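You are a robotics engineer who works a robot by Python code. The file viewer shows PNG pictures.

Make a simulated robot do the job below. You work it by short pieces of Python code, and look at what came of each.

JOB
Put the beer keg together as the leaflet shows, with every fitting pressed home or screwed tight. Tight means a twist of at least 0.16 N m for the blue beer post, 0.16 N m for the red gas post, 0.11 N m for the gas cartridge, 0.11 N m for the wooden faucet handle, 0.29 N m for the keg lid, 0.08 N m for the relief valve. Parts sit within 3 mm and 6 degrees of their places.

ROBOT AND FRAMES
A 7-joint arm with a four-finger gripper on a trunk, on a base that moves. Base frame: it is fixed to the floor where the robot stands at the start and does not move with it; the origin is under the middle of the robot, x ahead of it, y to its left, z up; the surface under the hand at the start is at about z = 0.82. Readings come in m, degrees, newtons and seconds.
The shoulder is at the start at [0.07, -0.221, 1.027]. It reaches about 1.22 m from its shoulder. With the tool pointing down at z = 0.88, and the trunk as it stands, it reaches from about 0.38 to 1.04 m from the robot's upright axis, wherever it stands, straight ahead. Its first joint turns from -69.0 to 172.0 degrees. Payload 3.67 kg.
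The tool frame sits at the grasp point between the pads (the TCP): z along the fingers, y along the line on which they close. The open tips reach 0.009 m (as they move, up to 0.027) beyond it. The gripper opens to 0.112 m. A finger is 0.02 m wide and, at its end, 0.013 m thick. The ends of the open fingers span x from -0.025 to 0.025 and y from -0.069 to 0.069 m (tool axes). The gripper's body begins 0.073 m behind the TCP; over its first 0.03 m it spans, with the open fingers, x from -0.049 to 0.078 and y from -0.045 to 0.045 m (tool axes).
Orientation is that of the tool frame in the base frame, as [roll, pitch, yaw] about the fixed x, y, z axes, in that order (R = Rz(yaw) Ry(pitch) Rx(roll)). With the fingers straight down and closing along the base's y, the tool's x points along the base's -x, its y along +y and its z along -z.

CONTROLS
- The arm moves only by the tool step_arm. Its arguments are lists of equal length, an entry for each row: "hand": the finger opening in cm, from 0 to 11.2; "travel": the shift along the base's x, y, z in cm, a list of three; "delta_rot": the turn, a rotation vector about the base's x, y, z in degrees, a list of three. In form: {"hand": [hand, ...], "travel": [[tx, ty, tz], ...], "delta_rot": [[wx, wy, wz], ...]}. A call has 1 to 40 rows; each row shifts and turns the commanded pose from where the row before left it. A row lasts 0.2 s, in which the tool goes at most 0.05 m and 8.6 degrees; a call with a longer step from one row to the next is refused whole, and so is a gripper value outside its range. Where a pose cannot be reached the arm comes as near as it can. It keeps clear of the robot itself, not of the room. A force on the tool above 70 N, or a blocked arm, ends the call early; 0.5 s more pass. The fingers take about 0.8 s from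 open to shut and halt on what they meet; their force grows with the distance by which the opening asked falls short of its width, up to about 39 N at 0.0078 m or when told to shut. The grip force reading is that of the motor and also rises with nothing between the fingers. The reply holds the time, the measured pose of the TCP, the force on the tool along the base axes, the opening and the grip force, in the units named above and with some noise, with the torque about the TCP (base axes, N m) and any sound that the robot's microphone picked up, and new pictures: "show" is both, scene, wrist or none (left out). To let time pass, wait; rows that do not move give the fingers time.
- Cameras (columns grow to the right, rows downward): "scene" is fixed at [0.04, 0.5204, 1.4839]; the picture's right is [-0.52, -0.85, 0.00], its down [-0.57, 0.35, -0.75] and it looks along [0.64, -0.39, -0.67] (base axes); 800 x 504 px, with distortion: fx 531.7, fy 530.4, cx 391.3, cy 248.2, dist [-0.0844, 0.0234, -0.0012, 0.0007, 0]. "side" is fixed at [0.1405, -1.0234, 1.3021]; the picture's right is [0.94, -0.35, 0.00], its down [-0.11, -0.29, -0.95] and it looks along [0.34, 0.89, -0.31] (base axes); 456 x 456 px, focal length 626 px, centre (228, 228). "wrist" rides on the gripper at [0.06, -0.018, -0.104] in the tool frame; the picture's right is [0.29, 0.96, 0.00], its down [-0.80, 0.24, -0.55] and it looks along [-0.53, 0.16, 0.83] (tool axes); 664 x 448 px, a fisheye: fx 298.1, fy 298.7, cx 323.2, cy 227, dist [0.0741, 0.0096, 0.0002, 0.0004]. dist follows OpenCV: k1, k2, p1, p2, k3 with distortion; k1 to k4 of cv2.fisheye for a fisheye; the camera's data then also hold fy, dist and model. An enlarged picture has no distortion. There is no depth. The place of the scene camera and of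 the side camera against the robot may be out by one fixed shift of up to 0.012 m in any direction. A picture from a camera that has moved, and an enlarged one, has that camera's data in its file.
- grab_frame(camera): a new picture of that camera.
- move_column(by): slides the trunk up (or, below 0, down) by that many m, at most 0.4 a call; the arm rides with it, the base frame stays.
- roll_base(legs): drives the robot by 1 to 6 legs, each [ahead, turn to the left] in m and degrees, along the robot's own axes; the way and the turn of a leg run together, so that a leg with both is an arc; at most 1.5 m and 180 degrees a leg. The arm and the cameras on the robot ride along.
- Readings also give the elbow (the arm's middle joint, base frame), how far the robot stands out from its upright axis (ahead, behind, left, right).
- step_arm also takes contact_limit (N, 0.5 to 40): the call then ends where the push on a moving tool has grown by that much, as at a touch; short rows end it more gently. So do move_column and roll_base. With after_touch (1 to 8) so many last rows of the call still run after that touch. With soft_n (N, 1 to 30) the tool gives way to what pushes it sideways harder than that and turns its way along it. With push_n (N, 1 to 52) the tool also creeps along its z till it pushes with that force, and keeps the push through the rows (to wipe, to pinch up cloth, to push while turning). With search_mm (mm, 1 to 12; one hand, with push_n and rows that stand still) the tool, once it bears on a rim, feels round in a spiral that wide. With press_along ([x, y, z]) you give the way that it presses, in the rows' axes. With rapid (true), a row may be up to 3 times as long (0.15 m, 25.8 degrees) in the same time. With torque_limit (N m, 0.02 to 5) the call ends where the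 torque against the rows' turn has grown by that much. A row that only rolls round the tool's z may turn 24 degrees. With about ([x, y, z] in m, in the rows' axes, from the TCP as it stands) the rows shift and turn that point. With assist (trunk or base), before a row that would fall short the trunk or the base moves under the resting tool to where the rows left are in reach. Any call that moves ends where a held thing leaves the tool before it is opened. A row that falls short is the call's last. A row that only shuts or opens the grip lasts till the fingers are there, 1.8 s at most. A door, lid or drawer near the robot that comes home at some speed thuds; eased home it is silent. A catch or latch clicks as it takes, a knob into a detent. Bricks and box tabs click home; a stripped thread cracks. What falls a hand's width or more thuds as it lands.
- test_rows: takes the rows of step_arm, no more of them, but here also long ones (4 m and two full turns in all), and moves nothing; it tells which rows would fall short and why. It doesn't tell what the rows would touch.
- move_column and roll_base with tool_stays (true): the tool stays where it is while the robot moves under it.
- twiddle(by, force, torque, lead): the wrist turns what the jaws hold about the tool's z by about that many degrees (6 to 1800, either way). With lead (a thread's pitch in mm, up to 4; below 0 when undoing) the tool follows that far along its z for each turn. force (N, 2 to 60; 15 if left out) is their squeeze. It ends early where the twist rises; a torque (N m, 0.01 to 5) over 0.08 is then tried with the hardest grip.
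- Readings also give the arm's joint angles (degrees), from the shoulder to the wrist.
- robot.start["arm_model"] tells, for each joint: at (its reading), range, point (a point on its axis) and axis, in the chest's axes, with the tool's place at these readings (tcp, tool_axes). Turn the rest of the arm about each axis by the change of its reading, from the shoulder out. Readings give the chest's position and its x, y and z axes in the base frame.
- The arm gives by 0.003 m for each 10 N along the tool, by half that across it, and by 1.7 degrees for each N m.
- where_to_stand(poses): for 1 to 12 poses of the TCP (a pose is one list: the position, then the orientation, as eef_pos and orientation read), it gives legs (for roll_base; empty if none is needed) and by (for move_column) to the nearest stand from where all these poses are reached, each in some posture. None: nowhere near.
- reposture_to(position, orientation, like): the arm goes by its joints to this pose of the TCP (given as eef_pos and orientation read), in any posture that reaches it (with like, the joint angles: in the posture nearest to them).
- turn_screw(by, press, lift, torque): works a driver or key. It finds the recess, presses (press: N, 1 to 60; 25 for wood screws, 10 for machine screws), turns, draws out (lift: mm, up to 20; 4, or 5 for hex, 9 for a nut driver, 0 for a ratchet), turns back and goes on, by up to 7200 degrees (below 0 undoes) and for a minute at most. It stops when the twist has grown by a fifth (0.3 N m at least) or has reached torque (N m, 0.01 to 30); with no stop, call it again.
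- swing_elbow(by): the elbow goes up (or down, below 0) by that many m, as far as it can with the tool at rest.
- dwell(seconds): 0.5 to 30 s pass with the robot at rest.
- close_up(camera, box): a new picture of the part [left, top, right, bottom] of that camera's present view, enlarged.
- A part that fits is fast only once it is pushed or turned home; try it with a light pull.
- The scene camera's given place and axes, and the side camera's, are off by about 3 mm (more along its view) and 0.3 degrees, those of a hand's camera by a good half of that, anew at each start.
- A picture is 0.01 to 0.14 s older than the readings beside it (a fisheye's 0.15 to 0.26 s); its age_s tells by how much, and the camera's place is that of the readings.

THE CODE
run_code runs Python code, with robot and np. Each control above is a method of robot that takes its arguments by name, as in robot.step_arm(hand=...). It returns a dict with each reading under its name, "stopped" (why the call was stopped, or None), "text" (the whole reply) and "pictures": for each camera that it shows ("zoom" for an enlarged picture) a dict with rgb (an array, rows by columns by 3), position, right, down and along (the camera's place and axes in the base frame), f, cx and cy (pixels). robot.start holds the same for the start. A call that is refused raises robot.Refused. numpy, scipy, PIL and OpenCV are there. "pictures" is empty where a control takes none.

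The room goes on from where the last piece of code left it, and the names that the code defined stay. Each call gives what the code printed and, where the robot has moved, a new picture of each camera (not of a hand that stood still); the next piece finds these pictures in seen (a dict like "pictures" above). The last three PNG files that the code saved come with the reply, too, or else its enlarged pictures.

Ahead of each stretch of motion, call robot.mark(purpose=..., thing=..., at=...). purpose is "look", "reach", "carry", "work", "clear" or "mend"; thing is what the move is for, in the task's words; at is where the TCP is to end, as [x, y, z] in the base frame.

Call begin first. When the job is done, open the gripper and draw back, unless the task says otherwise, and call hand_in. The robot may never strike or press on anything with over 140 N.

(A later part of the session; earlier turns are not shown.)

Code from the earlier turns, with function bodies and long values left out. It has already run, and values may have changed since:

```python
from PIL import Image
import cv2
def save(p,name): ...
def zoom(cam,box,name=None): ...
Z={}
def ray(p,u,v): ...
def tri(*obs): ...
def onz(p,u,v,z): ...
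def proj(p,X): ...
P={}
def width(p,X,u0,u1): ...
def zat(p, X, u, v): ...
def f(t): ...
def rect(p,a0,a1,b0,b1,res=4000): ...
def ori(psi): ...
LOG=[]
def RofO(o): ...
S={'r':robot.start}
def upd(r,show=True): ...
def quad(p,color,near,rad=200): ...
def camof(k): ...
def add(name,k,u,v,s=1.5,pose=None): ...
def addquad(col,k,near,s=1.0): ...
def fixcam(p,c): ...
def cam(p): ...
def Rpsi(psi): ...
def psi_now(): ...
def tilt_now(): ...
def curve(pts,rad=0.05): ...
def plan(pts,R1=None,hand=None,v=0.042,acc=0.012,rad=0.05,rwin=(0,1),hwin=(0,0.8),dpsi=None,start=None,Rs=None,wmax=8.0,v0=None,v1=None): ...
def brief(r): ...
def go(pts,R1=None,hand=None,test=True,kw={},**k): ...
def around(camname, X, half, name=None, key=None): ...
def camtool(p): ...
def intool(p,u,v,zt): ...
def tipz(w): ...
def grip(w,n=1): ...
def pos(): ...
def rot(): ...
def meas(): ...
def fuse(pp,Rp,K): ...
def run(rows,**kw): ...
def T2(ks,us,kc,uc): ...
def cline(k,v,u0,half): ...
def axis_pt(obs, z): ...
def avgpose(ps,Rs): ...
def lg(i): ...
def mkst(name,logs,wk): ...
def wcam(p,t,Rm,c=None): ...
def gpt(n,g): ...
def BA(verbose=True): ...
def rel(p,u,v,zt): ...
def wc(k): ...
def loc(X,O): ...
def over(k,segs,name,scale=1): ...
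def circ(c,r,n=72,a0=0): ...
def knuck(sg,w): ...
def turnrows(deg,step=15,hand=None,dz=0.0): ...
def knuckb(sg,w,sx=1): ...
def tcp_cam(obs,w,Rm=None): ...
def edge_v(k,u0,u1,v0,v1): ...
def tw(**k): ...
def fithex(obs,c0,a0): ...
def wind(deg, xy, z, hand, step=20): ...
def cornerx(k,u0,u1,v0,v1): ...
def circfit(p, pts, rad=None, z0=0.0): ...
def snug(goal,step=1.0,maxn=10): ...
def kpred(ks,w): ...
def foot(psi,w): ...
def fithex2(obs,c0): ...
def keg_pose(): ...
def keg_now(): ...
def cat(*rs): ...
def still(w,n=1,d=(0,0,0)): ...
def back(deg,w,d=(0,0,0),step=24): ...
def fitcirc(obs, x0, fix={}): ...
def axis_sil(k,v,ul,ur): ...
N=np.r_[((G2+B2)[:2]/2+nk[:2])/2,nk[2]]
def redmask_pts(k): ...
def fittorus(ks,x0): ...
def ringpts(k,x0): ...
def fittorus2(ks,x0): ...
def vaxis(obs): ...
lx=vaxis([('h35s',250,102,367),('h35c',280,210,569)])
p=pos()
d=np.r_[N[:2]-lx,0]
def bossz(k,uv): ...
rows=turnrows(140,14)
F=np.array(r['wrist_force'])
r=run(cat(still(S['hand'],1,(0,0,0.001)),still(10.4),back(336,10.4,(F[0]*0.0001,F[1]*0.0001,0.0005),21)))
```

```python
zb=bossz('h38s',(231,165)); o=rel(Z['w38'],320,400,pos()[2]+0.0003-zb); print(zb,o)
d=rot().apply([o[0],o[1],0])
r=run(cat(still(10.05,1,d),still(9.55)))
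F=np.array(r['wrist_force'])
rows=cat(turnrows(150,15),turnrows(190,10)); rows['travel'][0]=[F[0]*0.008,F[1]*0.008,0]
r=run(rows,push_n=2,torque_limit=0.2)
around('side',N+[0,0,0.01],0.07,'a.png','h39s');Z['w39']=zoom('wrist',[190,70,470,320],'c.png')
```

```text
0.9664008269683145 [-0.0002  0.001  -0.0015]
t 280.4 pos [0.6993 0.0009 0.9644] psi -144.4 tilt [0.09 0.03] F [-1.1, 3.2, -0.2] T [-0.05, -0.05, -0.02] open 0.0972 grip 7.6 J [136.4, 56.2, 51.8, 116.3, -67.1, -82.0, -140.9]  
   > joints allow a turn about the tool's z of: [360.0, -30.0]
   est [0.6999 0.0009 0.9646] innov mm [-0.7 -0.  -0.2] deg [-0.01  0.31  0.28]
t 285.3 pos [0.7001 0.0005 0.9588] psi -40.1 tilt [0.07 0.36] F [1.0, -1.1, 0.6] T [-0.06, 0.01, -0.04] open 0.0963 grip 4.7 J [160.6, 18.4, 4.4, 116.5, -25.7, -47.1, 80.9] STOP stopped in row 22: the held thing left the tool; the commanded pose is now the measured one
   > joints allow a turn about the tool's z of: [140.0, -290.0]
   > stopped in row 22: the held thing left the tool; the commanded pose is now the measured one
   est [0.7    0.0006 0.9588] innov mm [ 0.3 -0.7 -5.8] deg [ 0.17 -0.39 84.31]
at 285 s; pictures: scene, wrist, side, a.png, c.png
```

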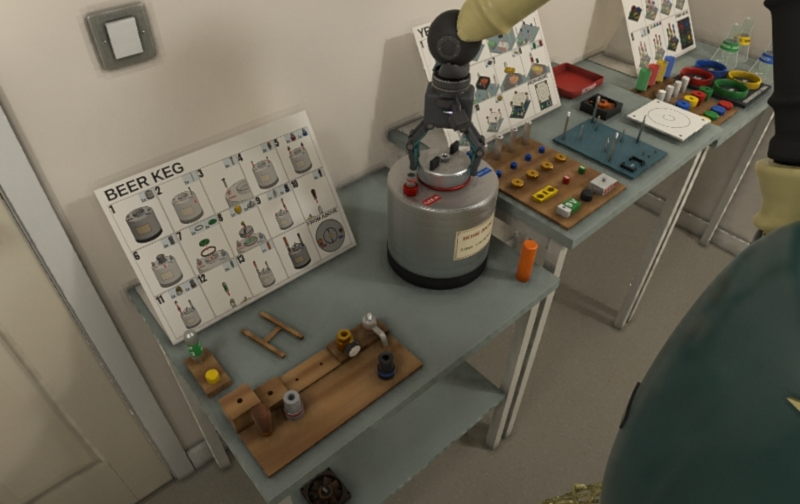

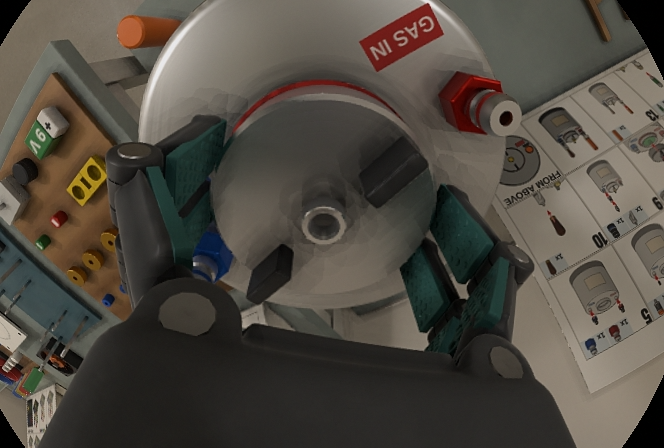

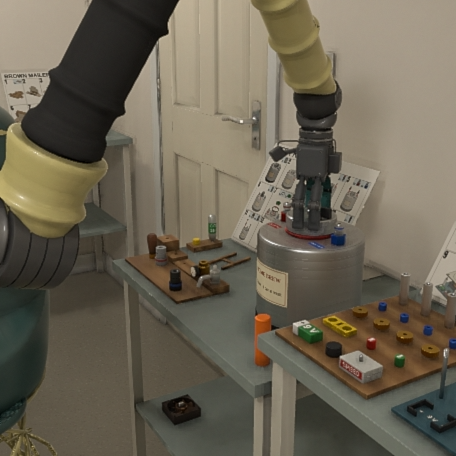

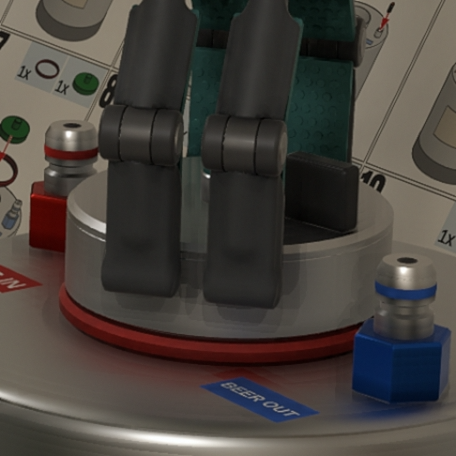

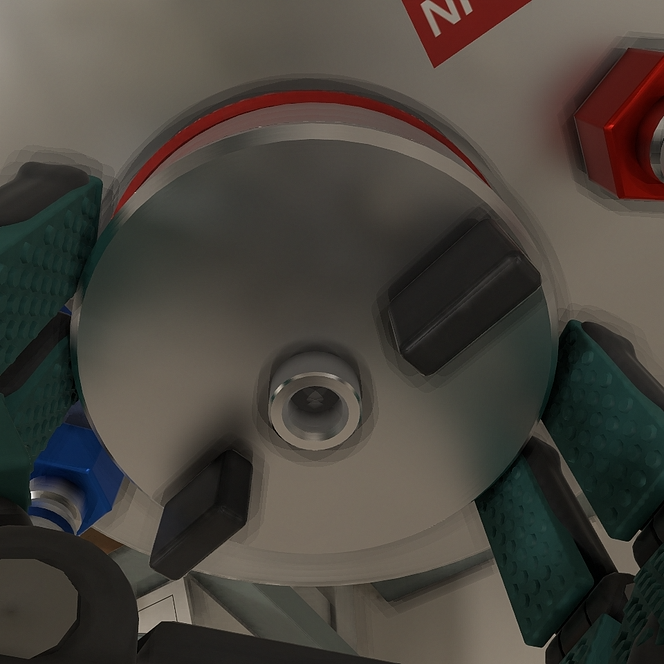

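```python
r=run(still(9.25))
rows=cat(turnrows(80,8,dz=0.00065),turnrows(54,3,dz=0.00045))
print(robot.test_rows(**rows)['text'])
r=run(rows,torque_limit=0.3)
around('side',N+[0,0,0.01],0.07,'a.png','h40s');Z['w40']=zoom('wrist',[190,70,470,320],'c.png')
```

```text
t 285.6 pos [0.7001 0.0006 0.9589] psi -40.1 tilt [0.08 0.38] F [2.9, -0.2, 1.1] T [-0.31, 0.23, -0.01] open 0.0963 grip 18.6 J [160.6, 18.4, 4.4, 116.5, -25.7, -47.1, 81.0]  
   > mean force: [1.72, -0.28, 0.79]
   > joints allow a turn about the tool's z of: [140.0, -290.0]
   est [0.7001 0.0006 0.9588] innov mm [ 0.1 -0.   0.1] deg [ 0.07 -0.03  0.  ]
every row is in reach
t 291.9 pos [0.6999 0.0013 0.957 ] psi -172.8 tilt [ 0.13 -0.13] F [-0.2, 1.9, 0.1] T [-0.03, -0.03, 0.25] open 0.0963 grip 18.1 J [157.0, -12.0, -17.3, 116.5, 24.2, -46.6, 168.7] STOP stopped in row 28: the torque grew by the amount asked; the commanded pose is now the measured one
   > joints allow a turn about the tool's z of: [0.0, -360.0]
   > stopped in row 28: the torque grew by the amount asked; the commanded pose is now the measured one
   est [0.6999 0.0012 0.9571] innov mm [-0.2  0.7 -0.7] deg [0.23 0.11 1.3 ]
at 292 s; pictures: scene, wrist, side, a.png, c.png
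```

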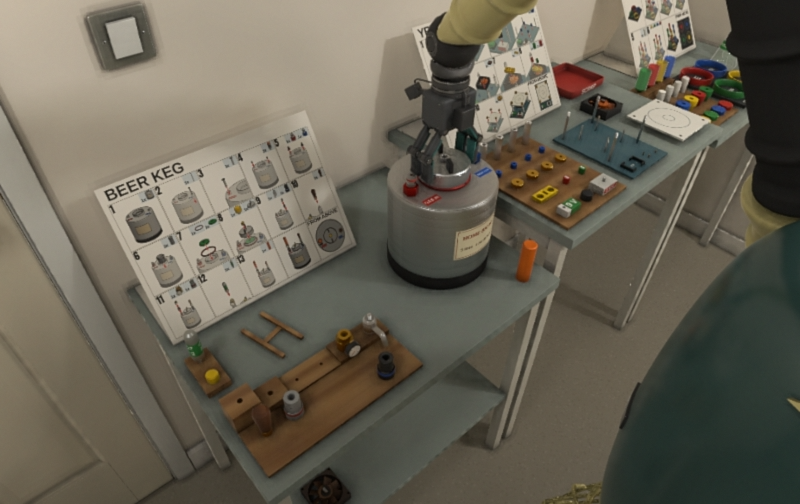

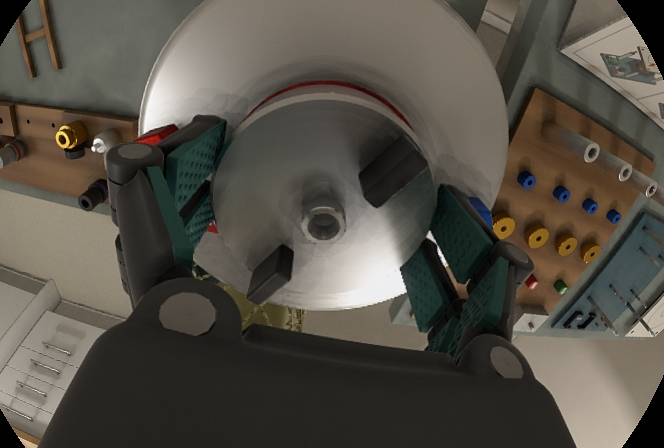

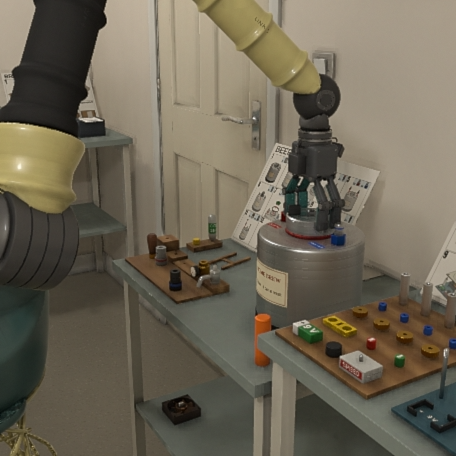

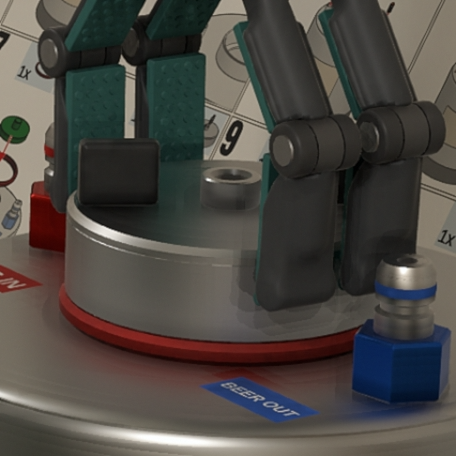

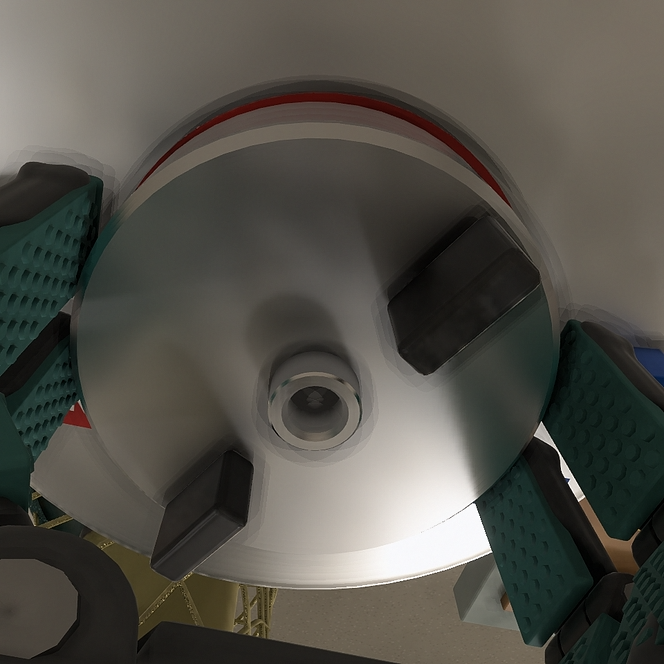

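```python
print(robot.test_rows(**turnrows(4,1))['text'])
T=snug(0.38,1.0,4)
around('side',N+[0,0,0.01],0.07,'a.png','h41s'); keg_now()
```

```text
every row is in reach
0 Tz [0.44, 0.03, 0.33] F [-0.4, 1.9, 0.3] open 0.0963 yaw 7.1 []
1 Tz [-0.09, -0.06, 0.39] F [-0.5, 2.7, -1.1] open 0.0963 yaw 6.2 []
keg turned 0.03 beer [ 0.7141 -0.0789  0.9336] gas [0.6863 0.0829 0.9332]
at 293 s; pictures: scene, wrist, side, a.png
```

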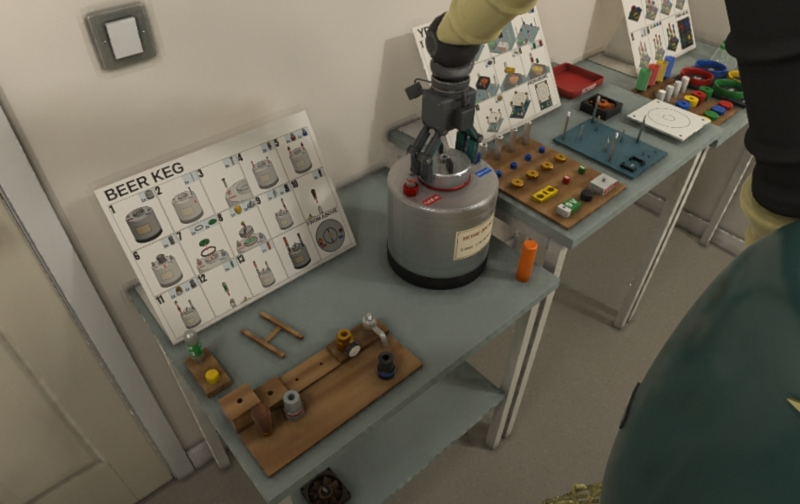

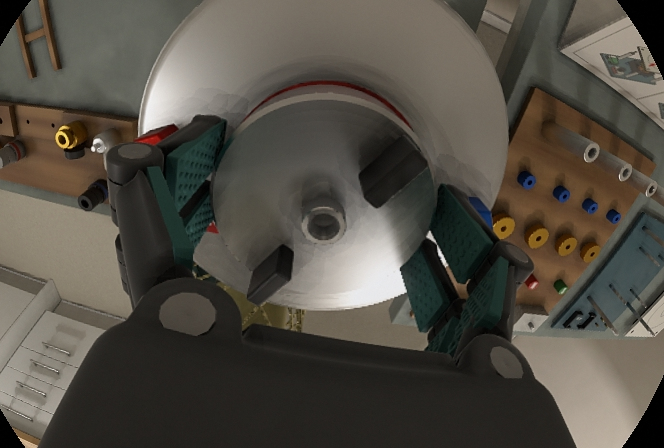

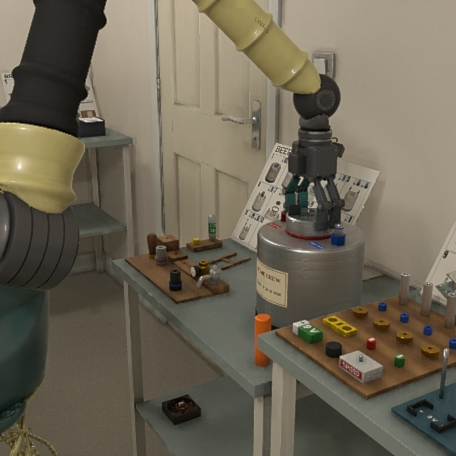

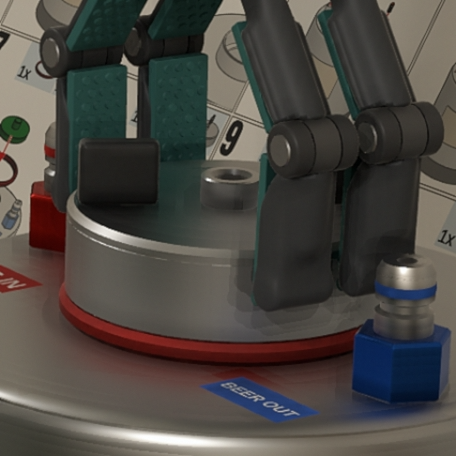

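```python
robot.mark(purpose='clear',thing='keg lid',at=list(pos()+[0,0,0.06]))
grip(10.4)
Y=P['yellow']; tgt=Y+[0,0,0.0269+0.008]
robot.mark(purpose='reach',thing='relief valve',at=list(Y+[0,0,0.0205]))
p=pos(); dps=29.6-psi_now()
rows=plan([p+[0,0,0.075],[0.655,0.30,1.02],np.r_[tgt[:2],0.90],tgt],Rpsi(29.6),3.0,rad=[0.025,0.08,0.05],rwin=(0.05,0.86),hwin=(0.1,0.5),dpsi=dps,wmax=8.5)
print(len(rows['hand']),dps,robot.test_rows(**rows)['text'])
r=run(rows)
Z['w42']=zoom('wrist',[270,120,380,230],'a.png')
around('scene',Y+[0,0,0.025],0.08,'b.png','g42c');around('side',Y+[0,0,0.03],0.06,'c.png','g42s');
kpred(['g42c','g42s'],r['opening'])
```

```text
t 293.2 pos [0.6991 0.0003 0.9588] psi -174.7 tilt [ 0.12 -0.13] F [0.3, -0.4, 0.5] T [0.0, 0.0, 0.0] open 0.1044 grip 0.1 J [156.9, -12.4, -17.7, 116.5, 24.7, -47.0, 169.8]  
   > mean force: [-0.65, 0.03, -0.65]
   > joints allow a turn about the tool's z of: [0.0, -360.0]
   est [0.6997 0.0009 0.9576] innov mm [-0.8 -0.9  1.7] deg [0.05 0.02 0.2 ]
31 204.34993268899743 every row is in reach
t 300.0 pos [0.6251 0.5078 0.7837] psi 29.7 tilt [ 0.04 -0.08] F [0.1, -0.1, 1.0] T [-0.06, 0.01, 0.01] open 0.0304 grip 0.1 J [122.3, -11.2, 37.0, 77.7, -32.8, -52.6, 46.3]  
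   > joints allow a turn about the tool's z of: [60.0, -230.0]
   est [0.6246 0.508  0.784 ] innov mm [ 1.  -0.3 -0.5] deg [-0.17 -0.1   0.3 ]
g42c {(1, 1): [355.0, 311.0], (1, -1): [151.0, 198.0], (-1, 1): [569.0, 91.0], (-1, -1): [370.0, -12.0]}
g42s {(1, 1): [84.0, 133.0], (1, -1): [214.0, 90.0], (-1, 1): [242.0, 174.0], (-1, -1): [371.0, 129.0]}
at 300 s; pictures: scene, wrist, side, a.png, b.png, c.png
```

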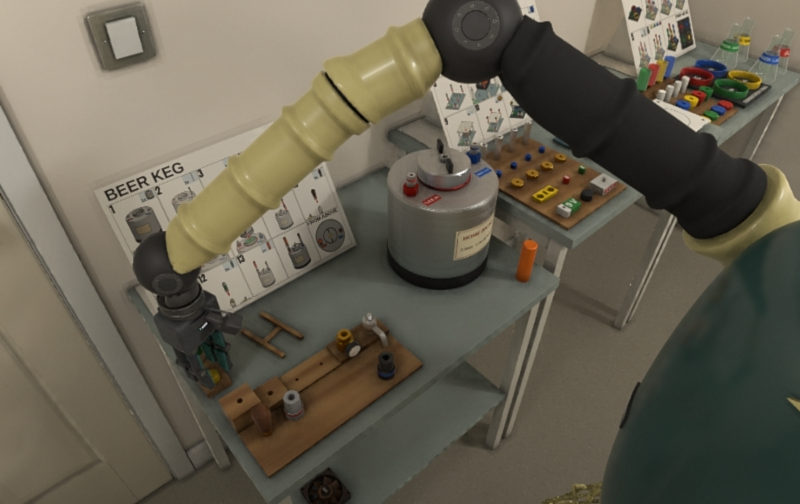

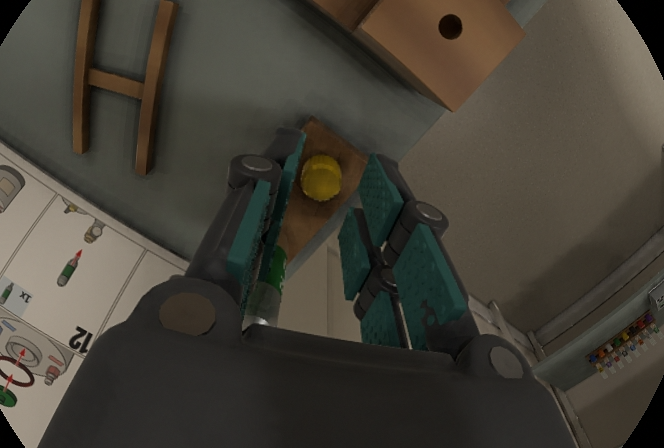

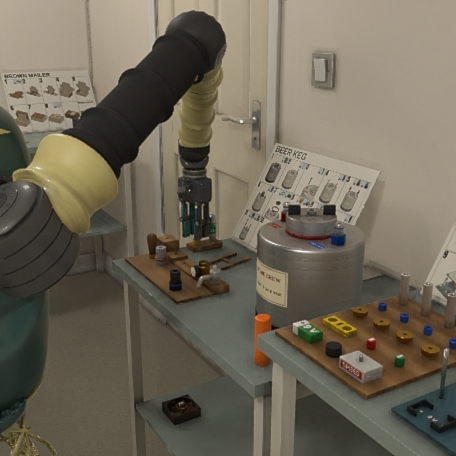

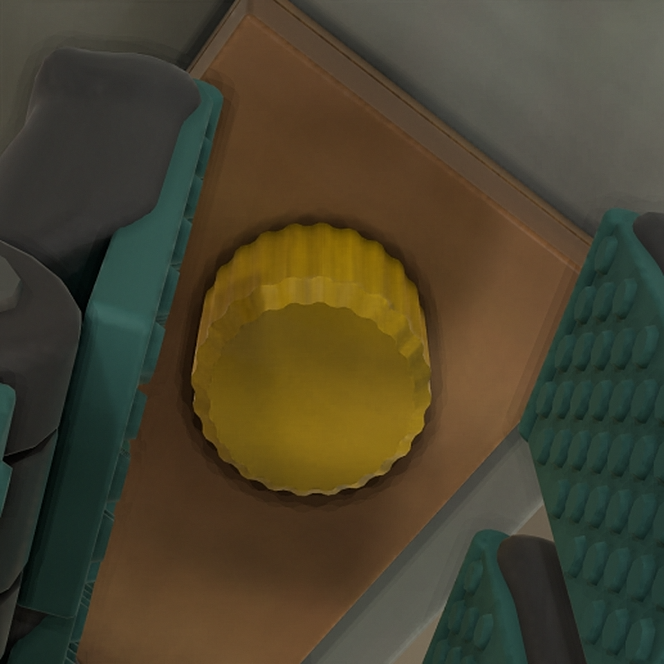

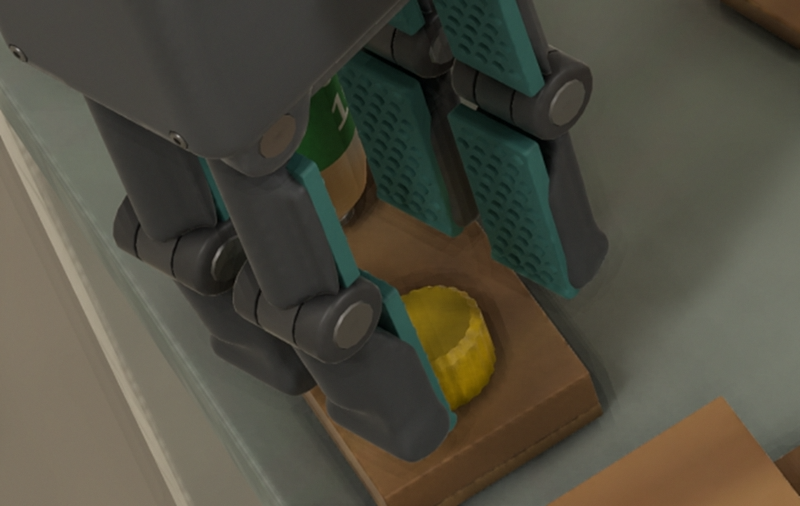

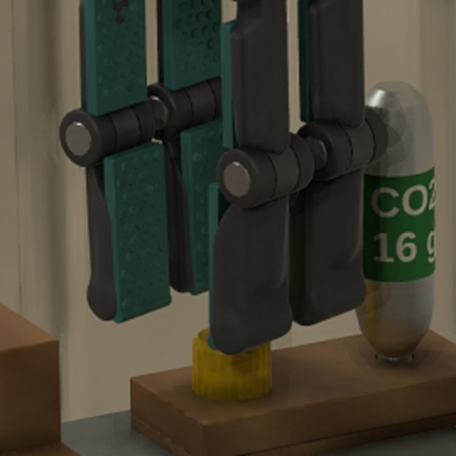

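```python
around('side',N+[0,0,0.025],0.055,'a.png','lids');around('scene',N+[0,0,0.025],0.075,'b.png','lidc');
t,e=tcp_cam([('g42s',1,(77,139)),('g42s',-1,(236,180)),('g42c',1,(353,326)),('g42c',-1,(567,103))],0.0304)
f_=rot().inv().apply(Y-t); w=rel(Z['w42'],313,398,f_[2]); print(t,e,f_,w)
print('valve bottom',zat(cam('g42s'),Y,232,390),'top',Y[2])
```

```text
[0.6232 0.5091 0.7823] [ 0.7 -0.3 -0.4 -0.1 -0.4 -0.9  0.6  1.2] [-0.0003 -0.0013  0.0329] [-0.001  -0.0008  0.0329]
valve bottom 0.7333581526663969 top 0.7493454504200973
at 300 s; pictures: a.png, b.png
```

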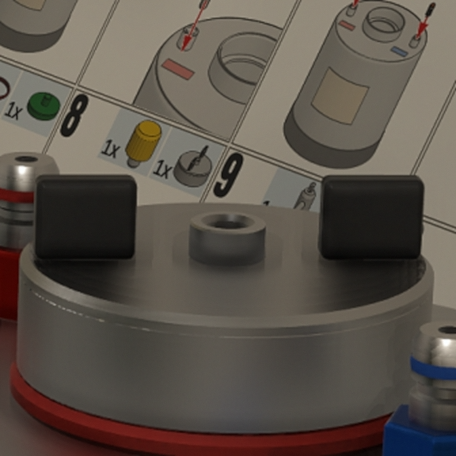

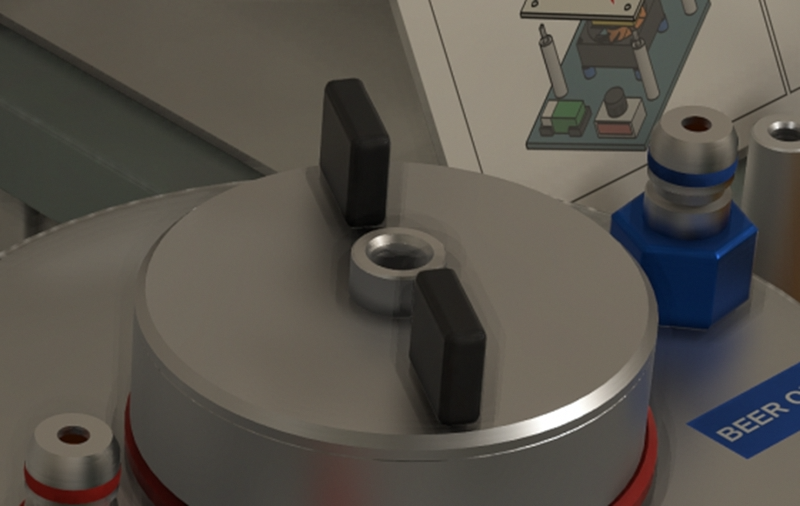

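```python
BS,e=T2('lids',(228,221),'lidc',(399,249)); print('boss',BS,e)
print('wing tops',T2('lids',(86,177),'lidc',(451,303)),T2('lids',(373,178),'lidc',(356,110)))
print('lid top',zat(cam('lids'),BS,228,253))
```

```text
boss [0.7003 0.002  0.9636] 0.13
wing tops (array([0.6682, 0.0143, 0.974 ]), np.float64(0.32)) (array([ 0.7321, -0.0096,  0.9738]), np.float64(0.23))
lid top 0.9555349212954422
at 300 s; pictures: none, as the robot has not moved
```

```python
o=(f_+w)/2; S['p']=t.copy(); d=rot().apply([o[0],o[1],0]); d[2]=0
go([np.r_[(t+d)[:2],0.7493-0.0058+0.0266]],Rpsi(29.6),None,acc=0.005)
r=grip(1.45)
assert 0.016<r['opening']<0.021
robot.mark(purpose='carry',thing='relief valve',at=list(BS+[0,0,0.04]))
p=pos()
r=go([p+[0,0,0.14],[0.66,0.26,1.05],np.r_[BS[:2],1.05],np.r_[BS[:2],1.017]],Rpsi(219.6),None,rad=[0.06,0.08,0.025],acc=0.009,rwin=(0.1,0.95),dpsi=190,wmax=8.5)
around('side',BS+[0,0,0.018],0.045,'a.png','h43s');around('scene',BS+[0,0,0.02],0.06,'b.png','h43c');Z['w43']=zoom('wrist',[270,120,380,230],'c.png')
```

```text
t 300.9 pos [0.6256 0.5086 0.7707] psi 29.7 tilt [ 0.02 -0.04] F [0.3, -0.7, 0.2] T [-0.01, -0.02, -0.02] open 0.0304 grip 0.0 J [121.5, -11.5, 36.4, 77.5, -32.9, -51.8, 46.2]  
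   > joints allow a turn about the tool's z of: [60.0, -230.0]
   est [0.6246 0.5086 0.7702] innov mm [1.3 0.1 0.6] deg [-0.17 -0.1   0.3 ]
   rows 3 err mm [0.3 0.  0.1]
t 301.8 pos [0.623  0.5095 0.7714] psi 29.7 tilt [ 0.04 -0.08] F [-0.7, 0.5, 0.4] T [-0.03, -0.02, -0.01] open 0.0178 grip 11.4 J [121.5, -11.5, 36.4, 77.6, -32.9, -51.7, 46.3]  
   > mean force: [-0.22, 0.39, 0.28]
   > joints allow a turn about the tool's z of: [60.0, -230.0]
   est [0.6242 0.5088 0.7705] innov mm [-1.6  0.9  1.2] deg [-0.13 -0.07  0.22]
t 308.0 pos [0.7021 0.0016 1.0186] psi -140.4 tilt [-0.07 -0.06] F [-0.7, 0.1, -1.2] T [0.08, 0.0, 0.03] open 0.0178 grip 11.2 J [131.9, 57.6, 63.4, 113.4, -66.6, -91.0, -143.9]  
   > joints allow a turn about the tool's z of: [360.0, -30.0]
   est [0.7011 0.0018 1.0177] innov mm [ 1.8 -0.4  1.6] deg [-0.13  0.15 -0.  ]
   rows 29 err mm [ 0.8 -0.2  0.7]
at 308 s; pictures: scene, wrist, side, a.png, b.png, c.png
```

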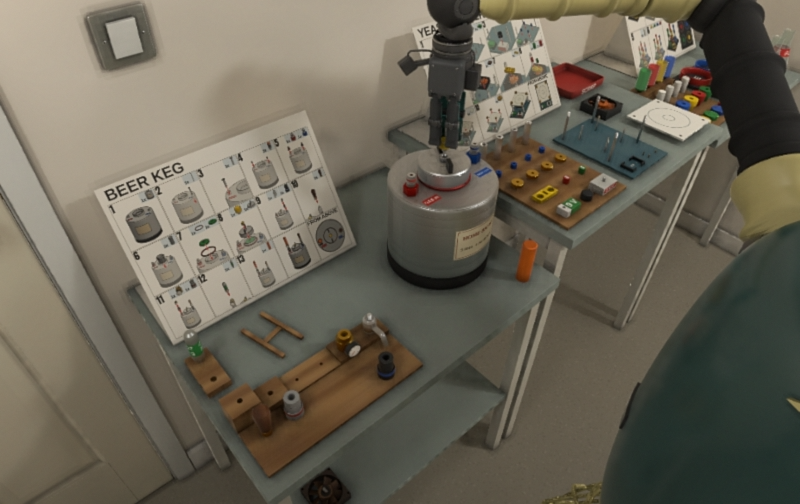

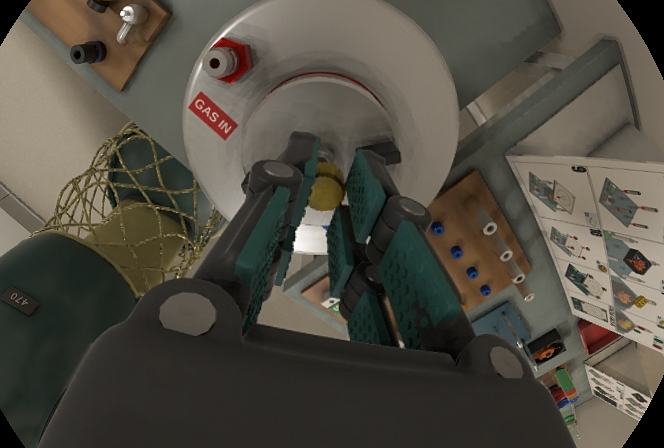

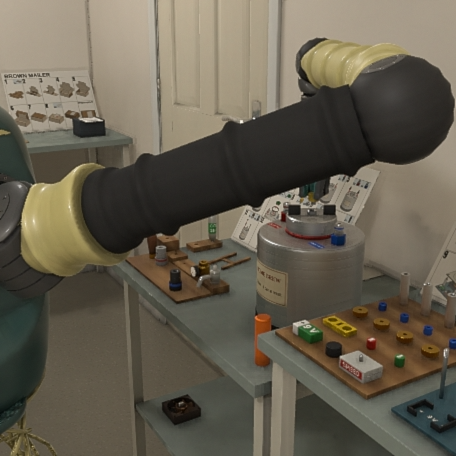

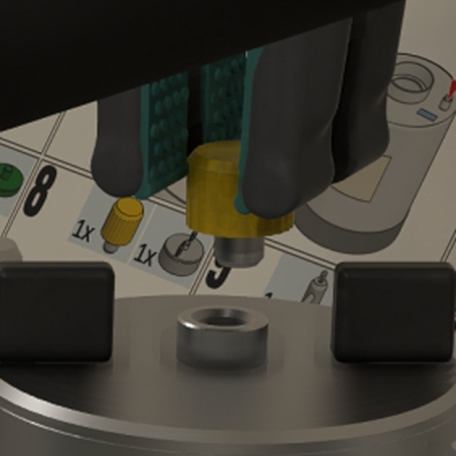

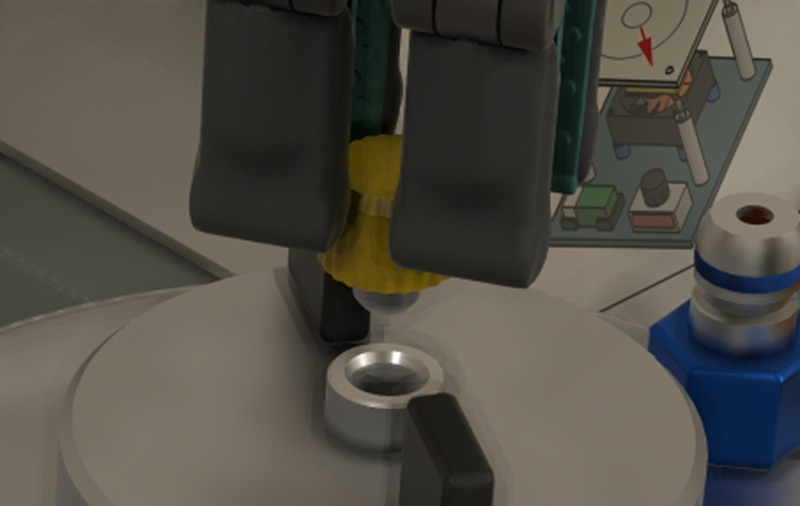

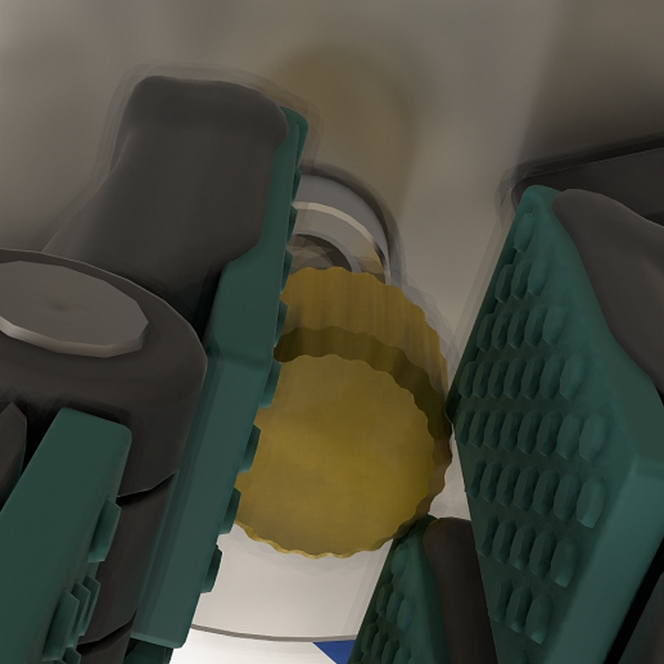

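```python
tip,e1=T2('h43s',(238.5,261),'h43c',(387,298)); hole,e2=T2('h43s',(223,319),'h43c',(385,373))
hb=zat(cam('h43s'),tip,240,223); print(tip,e1,hole,e2,(tip-hole)*1000,'head bottom',hb)
p=pos(); d=np.r_[(hole-tip)[:2],0]
r=go([p+d+[0,0,-0.005],p+d+[0,0,-(hb-hole[2])+0.001]],None,None,rad=0.002,v=0.003,acc=0.003,kw=dict(contact_limit=3.5))
around('side',BS+[0,0,0.018],0.045,'a.png','h44s');around('scene',BS+[0,0,0.02],0.06,'b.png','h44c');
```

```text
[0.7026 0.0012 0.9749] 0.12 [0.7004 0.0021 0.9631] 0.15 [ 2.2544 -0.904  11.8357] head bottom 0.9828837331577875
t 309.9 pos [0.6993 0.0014 1.0029] psi -140.5 tilt [-0.08 -0.06] F [0.4, -1.1, -1.5] T [-0.03, -0.03, -0.04] open 0.0178 grip 11.6 J [131.4, 57.9, 62.6, 114.5, -67.5, -89.7, -143.4] STOP stopped in row 7: the force on the tool changed by as much as was asked; the commanded pose now lies on the row's line, as far along as the tool got
   > joints allow a turn about the tool's z of: [360.0, -30.0]
   > stopped in row 7: the force on the tool changed by as much as was asked; the commanded pose now lies on the row's line, as far along as the tool got
   est [0.6992 0.0017 1.0029] innov mm [ 0.4 -1.3  4. ] deg [-0.01  0.01 -0.1 ]
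   rows 7 err mm [ 0.3 -1.   4. ]
at 310 s; pictures: scene, wrist, side, a.png, b.png
```

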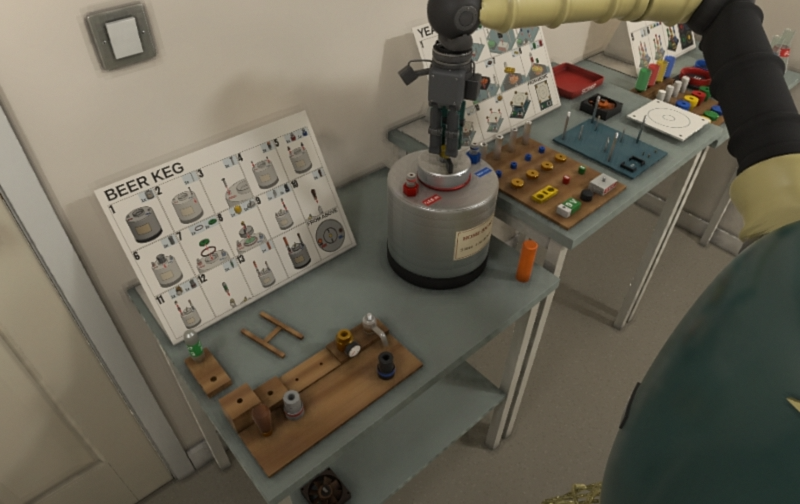

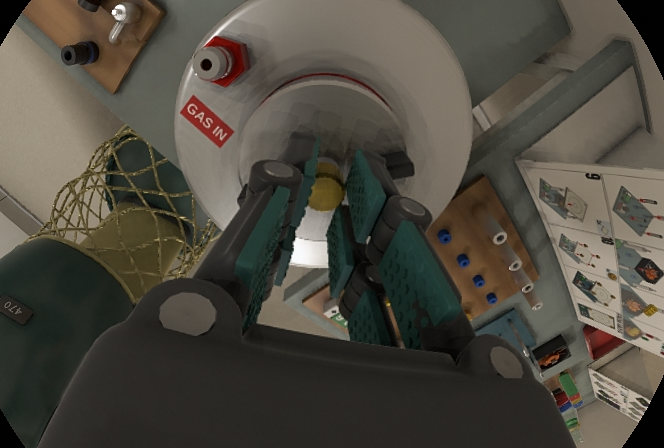

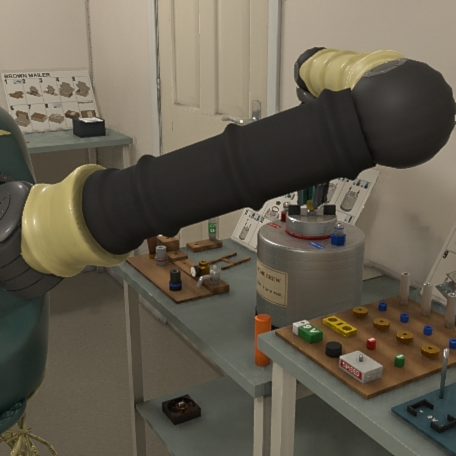

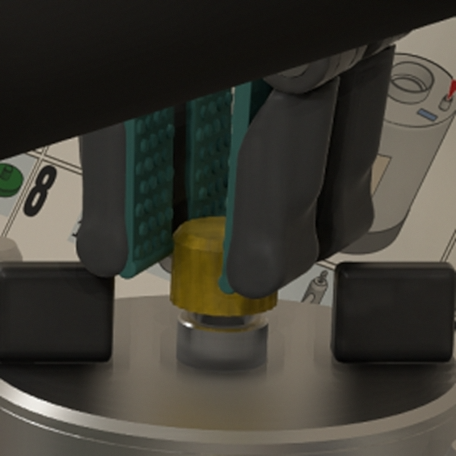

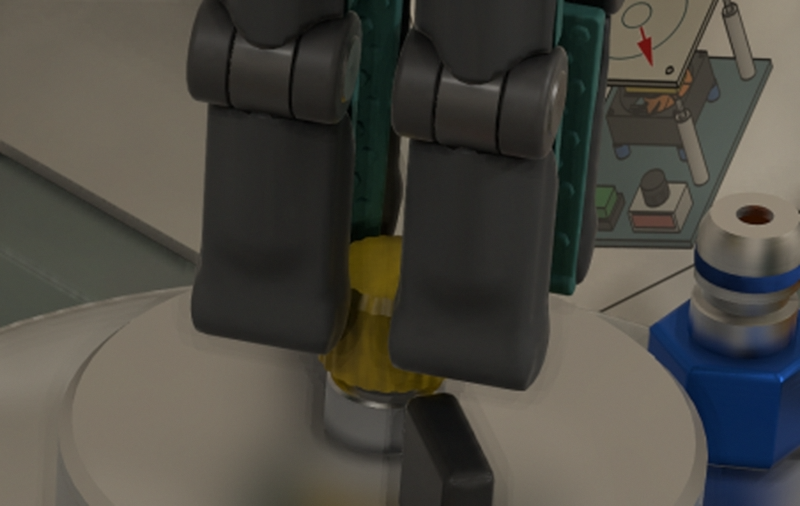

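```python
def tipheights(k,uvs,w,xy):
    out=[]
    for uv in uvs:
        c=[np.r_[xy[:2],pos()[2]]+rot().apply([sx*0.0245,sy*w/2,tipz(w)]) for sx in(1,-1) for sy in(1,-1)]
        pr=proj(cam(k),c); i=np.argmin(np.linalg.norm(pr-uv,axis=1)); out.append((round(zat(cam(k),c[i],*uv),4),(pr[i]-uv).round().tolist()))
    return out
print(tipheights('h44s',[(229,294),(131,277)],0.019,BS),'head bottom',zat(cam('h44s'),BS,224,300))
robot.mark(purpose='work',thing='relief valve',at=list(pos()-[0,0,0.0035]))
rows=cat(turnrows(20,10),turnrows(280,20)); rows['travel'][0]=[0.01,-0.015,0]
r=run(rows,push_n=3,torque_limit=0.1)
around('side',BS+[0,0,0.018],0.045,'a.png','h45s');around('scene',BS+[0,0,0.02],0.06,'b.png','h45c');
```

```text
[(np.float64(0.9759), [-6.0, -3.0]), (np.float64(0.9765), [2.0, 1.0])] head bottom 0.9669688661070808
t 314.4 pos [0.6997 0.0003 1.0028] psi -80.8 tilt [-0.02  0.14] F [0.0, 0.5, 2.5] T [0.02, -0.03, 0.01] open 0.0178 grip 10.9 J [163.5, 19.9, 6.3, 114.6, -26.3, -53.0, 122.6]  
   > joints allow a turn about the tool's z of: [90.0, -330.0]
   est [0.6996 0.0005 1.0028] innov mm [ 0.4 -1.2 -0.1] deg [ 0.29  0.05 -0.42]
at 314 s; pictures: scene, wrist, side, a.png, b.png
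```

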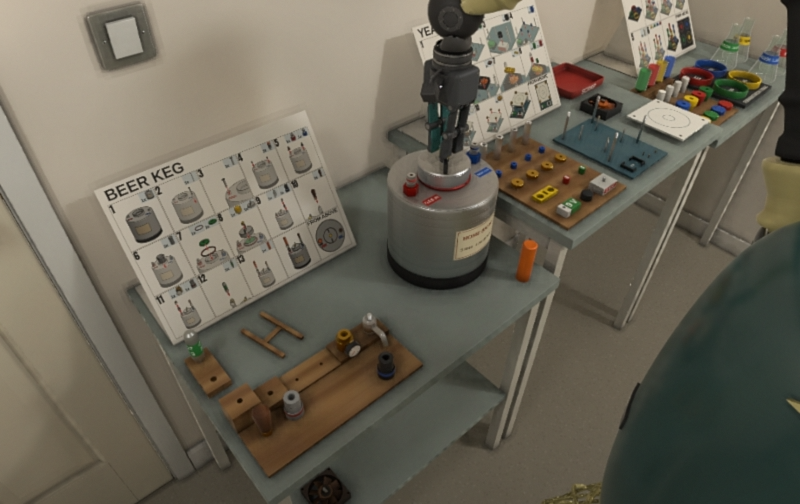

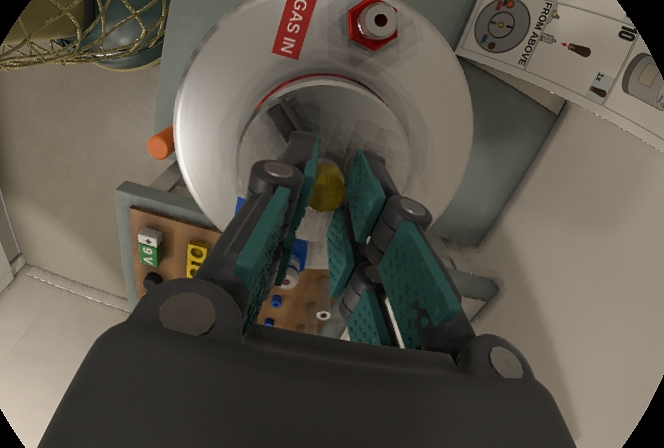

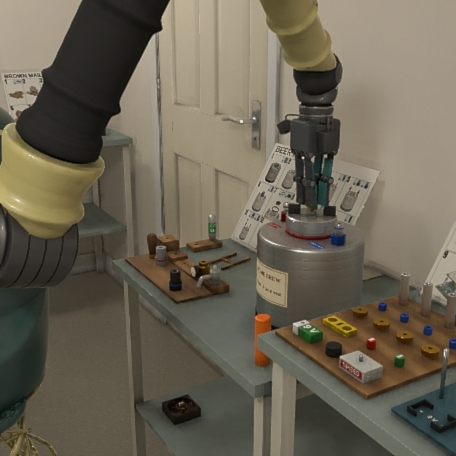

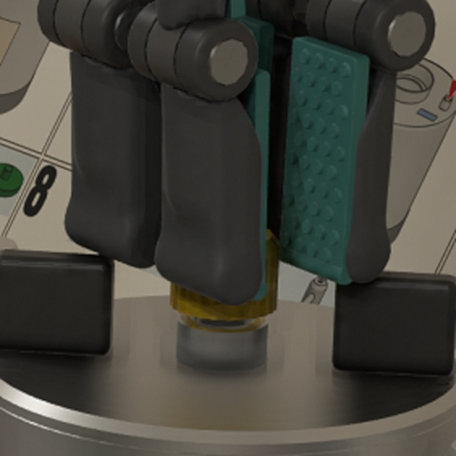

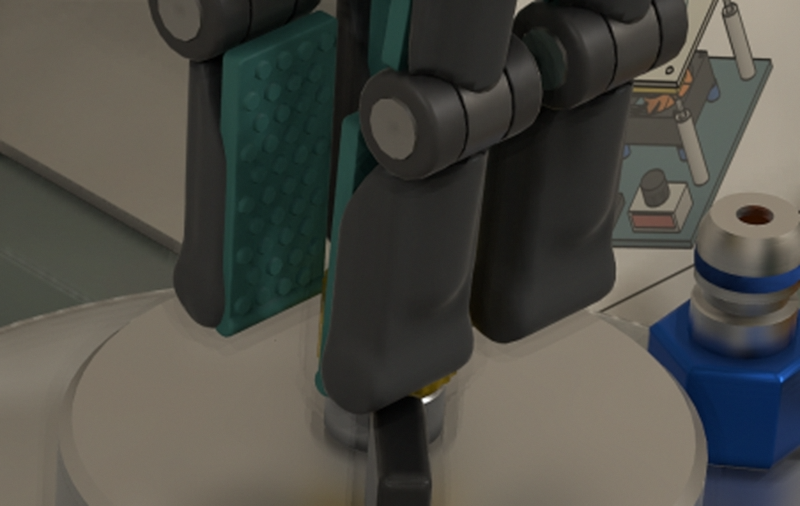

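```python
def wingdir(k,uv,z=0.974):
    X=onz(cam(k),*uv,z); d=X-BS; return round(np.degrees(np.arctan2(d[1],d[0])),1),round(np.linalg.norm(d[:2])*1000,1)
print('tight, in grip',wingdir('h41s',(119,141)),wingdir('h40s',(119,141)))
print('after release',wingdir('lids',(86,177)),wingdir('lids',(373,178)),wingdir('lidc',(451,303)))
print('before stroke',wingdir('h44c',(452,440)),wingdir('h44s',(392,265)))
print('now',wingdir('h45c',(398,443)),wingdir('h45s',(394,275)))
print(tipheights('h45s',[(259,300),(345,283)],0.019,BS),'head bottom',zat(cam('h45s'),BS,224,304))
print(S['r']['text'])
around('side',N+[0,0,0.01],0.07,'a.png','h45s2');around('scene',N+[0,0,0.025],0.075,'b.png','h45c2');keg_now()
```

```text
tight, in grip (np.float64(159.8), np.float64(34.3)) (np.float64(159.8), np.float64(34.3))
after release (np.float64(157.2), np.float64(34.1)) (np.float64(-19.8), np.float64(34.0)) (np.float64(158.9), np.float64(34.9))
before stroke (np.float64(158.8), np.float64(35.7)) (np.float64(-19.2), np.float64(33.3))
now (np.float64(146.1), np.float64(36.0)) (np.float64(-31.7), np.float64(33.2))
[(np.float64(0.9745), [4.0, -8.0]), (np.float64(0.9753), [-4.0, -4.0])] head bottom 0.9661382675393884
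time: 314.4
eef_pos: [0.6997, 0.0003, 1.0028]
orientation: [180.0, -0.2, 99.1]
wrist_force: [0.0, 0.5, 2.5]
torque: [0.02, -0.03, 0.01]
opening: 0.0178
grip_force: 10.9
joint angles: [163.5, 19.9, 6.3, 114.6, -26.3, -53.0, 122.6]
elbow: [0.3875, -0.2553, 1.4828]
joints allow a turn about the tool's z of: [90.0, -330.0]
trunk travel left (down, up): [-0.474, 0.366]
robot x, y, heading: [-0.0001, -0.0021, 25.1]
stands out: [0.699, 0.28, 0.3, 0.477]
chest position: [0.0, -0.0007, 1.0265]
chest axes: [[0.9075, 0.42, -0.0001], [-0.42, 0.9075, 0.0008], [0.0005, -0.0006, 1.0]]
keg turned 0.03 beer [ 0.7141 -0.0788  0.9336] gas [0.6863 0.0829 0.9332]
at 314 s; pictures: a.png, b.png
```

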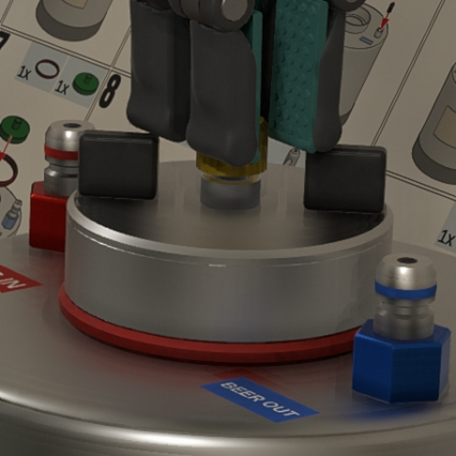

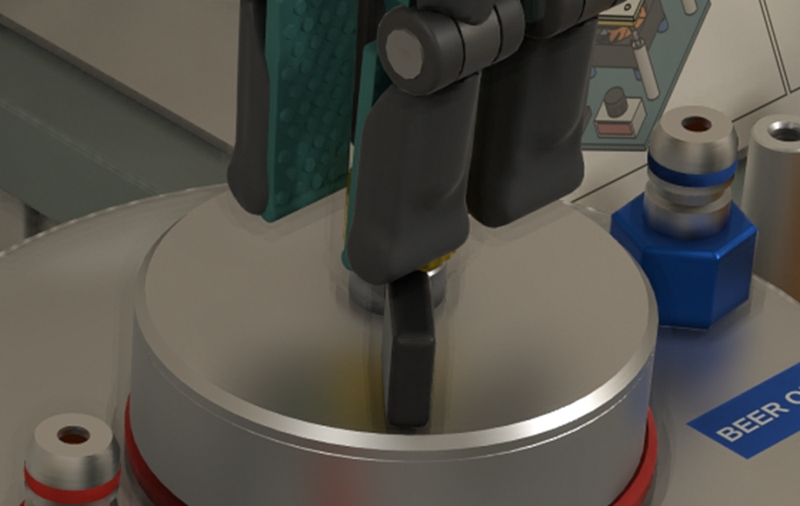

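```python
Rl=Rpsi(-174.7)
for s1,uv in((1,(282,151)),(-1,(47,54))):
    c=np.r_[BS[:2],0.958]+Rl.apply(knuckb(s1,0.0963,-1)); print(proj(cam('h41s'),c),zat(cam('h41s'),c,*uv)+knuckb(s1,0.0963)[2])
print('hex top',0.9587-0.0215,'tipz',tipz(0.0963))
im=cv2.resize(np.clip(Z['h41s']['rgb'][200:420,230:456]*1.8,0,255).astype('uint8'),None,fx=4,fy=4,interpolation=cv2.INTER_CUBIC); Image.fromarray(im).save('a.png')
for l in LOG[-14:]: print(l['time'],l['torque'],l['wrist_force'],l['joint angles'][-1],[x for x in l['text'].split('\n') if 'heard' in x])
```

```text
[[278.8724 146.6192]] 0.9567463285588168
[[56.5588 47.9138]] 0.9559809643119062
hex top 0.9372 tipz 0.01596228594626868
279.9 [-0.02, 0.04, 0.01] [-0.4, -0.5, 0.1] -140.8 []
280.4 [-0.05, -0.05, -0.02] [-1.1, 3.2, -0.2] -140.9 []
285.3 [-0.06, 0.01, -0.04] [1.0, -1.1, 0.6] 80.9 []
285.6 [-0.31, 0.23, -0.01] [2.9, -0.2, 1.1] 81.0 []
291.9 [-0.03, -0.03, 0.25] [-0.2, 1.9, 0.1] 168.7 []
292.3 [0.44, 0.03, 0.33] [-0.4, 1.9, 0.3] 168.7 []
292.7 [-0.09, -0.06, 0.39] [-0.5, 2.7, -1.1] 169.4 []
293.2 [0.0, 0.0, 0.0] [0.3, -0.4, 0.5] 169.8 []
300.0 [-0.06, 0.01, 0.01] [0.1, -0.1, 1.0] 46.3 []
300.9 [-0.01, -0.02, -0.02] [0.3, -0.7, 0.2] 46.2 []
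301.8 [-0.03, -0.02, -0.01] [-0.7, 0.5, 0.4] 46.3 []
308.0 [0.08, 0.0, 0.03] [-0.7, 0.1, -1.2] -143.9 []
309.9 [-0.03, -0.03, -0.04] [0.4, -1.1, -1.5] -143.4 []
314.4 [0.02, -0.03, 0.01] [0.0, 0.5, 2.5] 122.6 []
at 314 s; pictures: a.png
```

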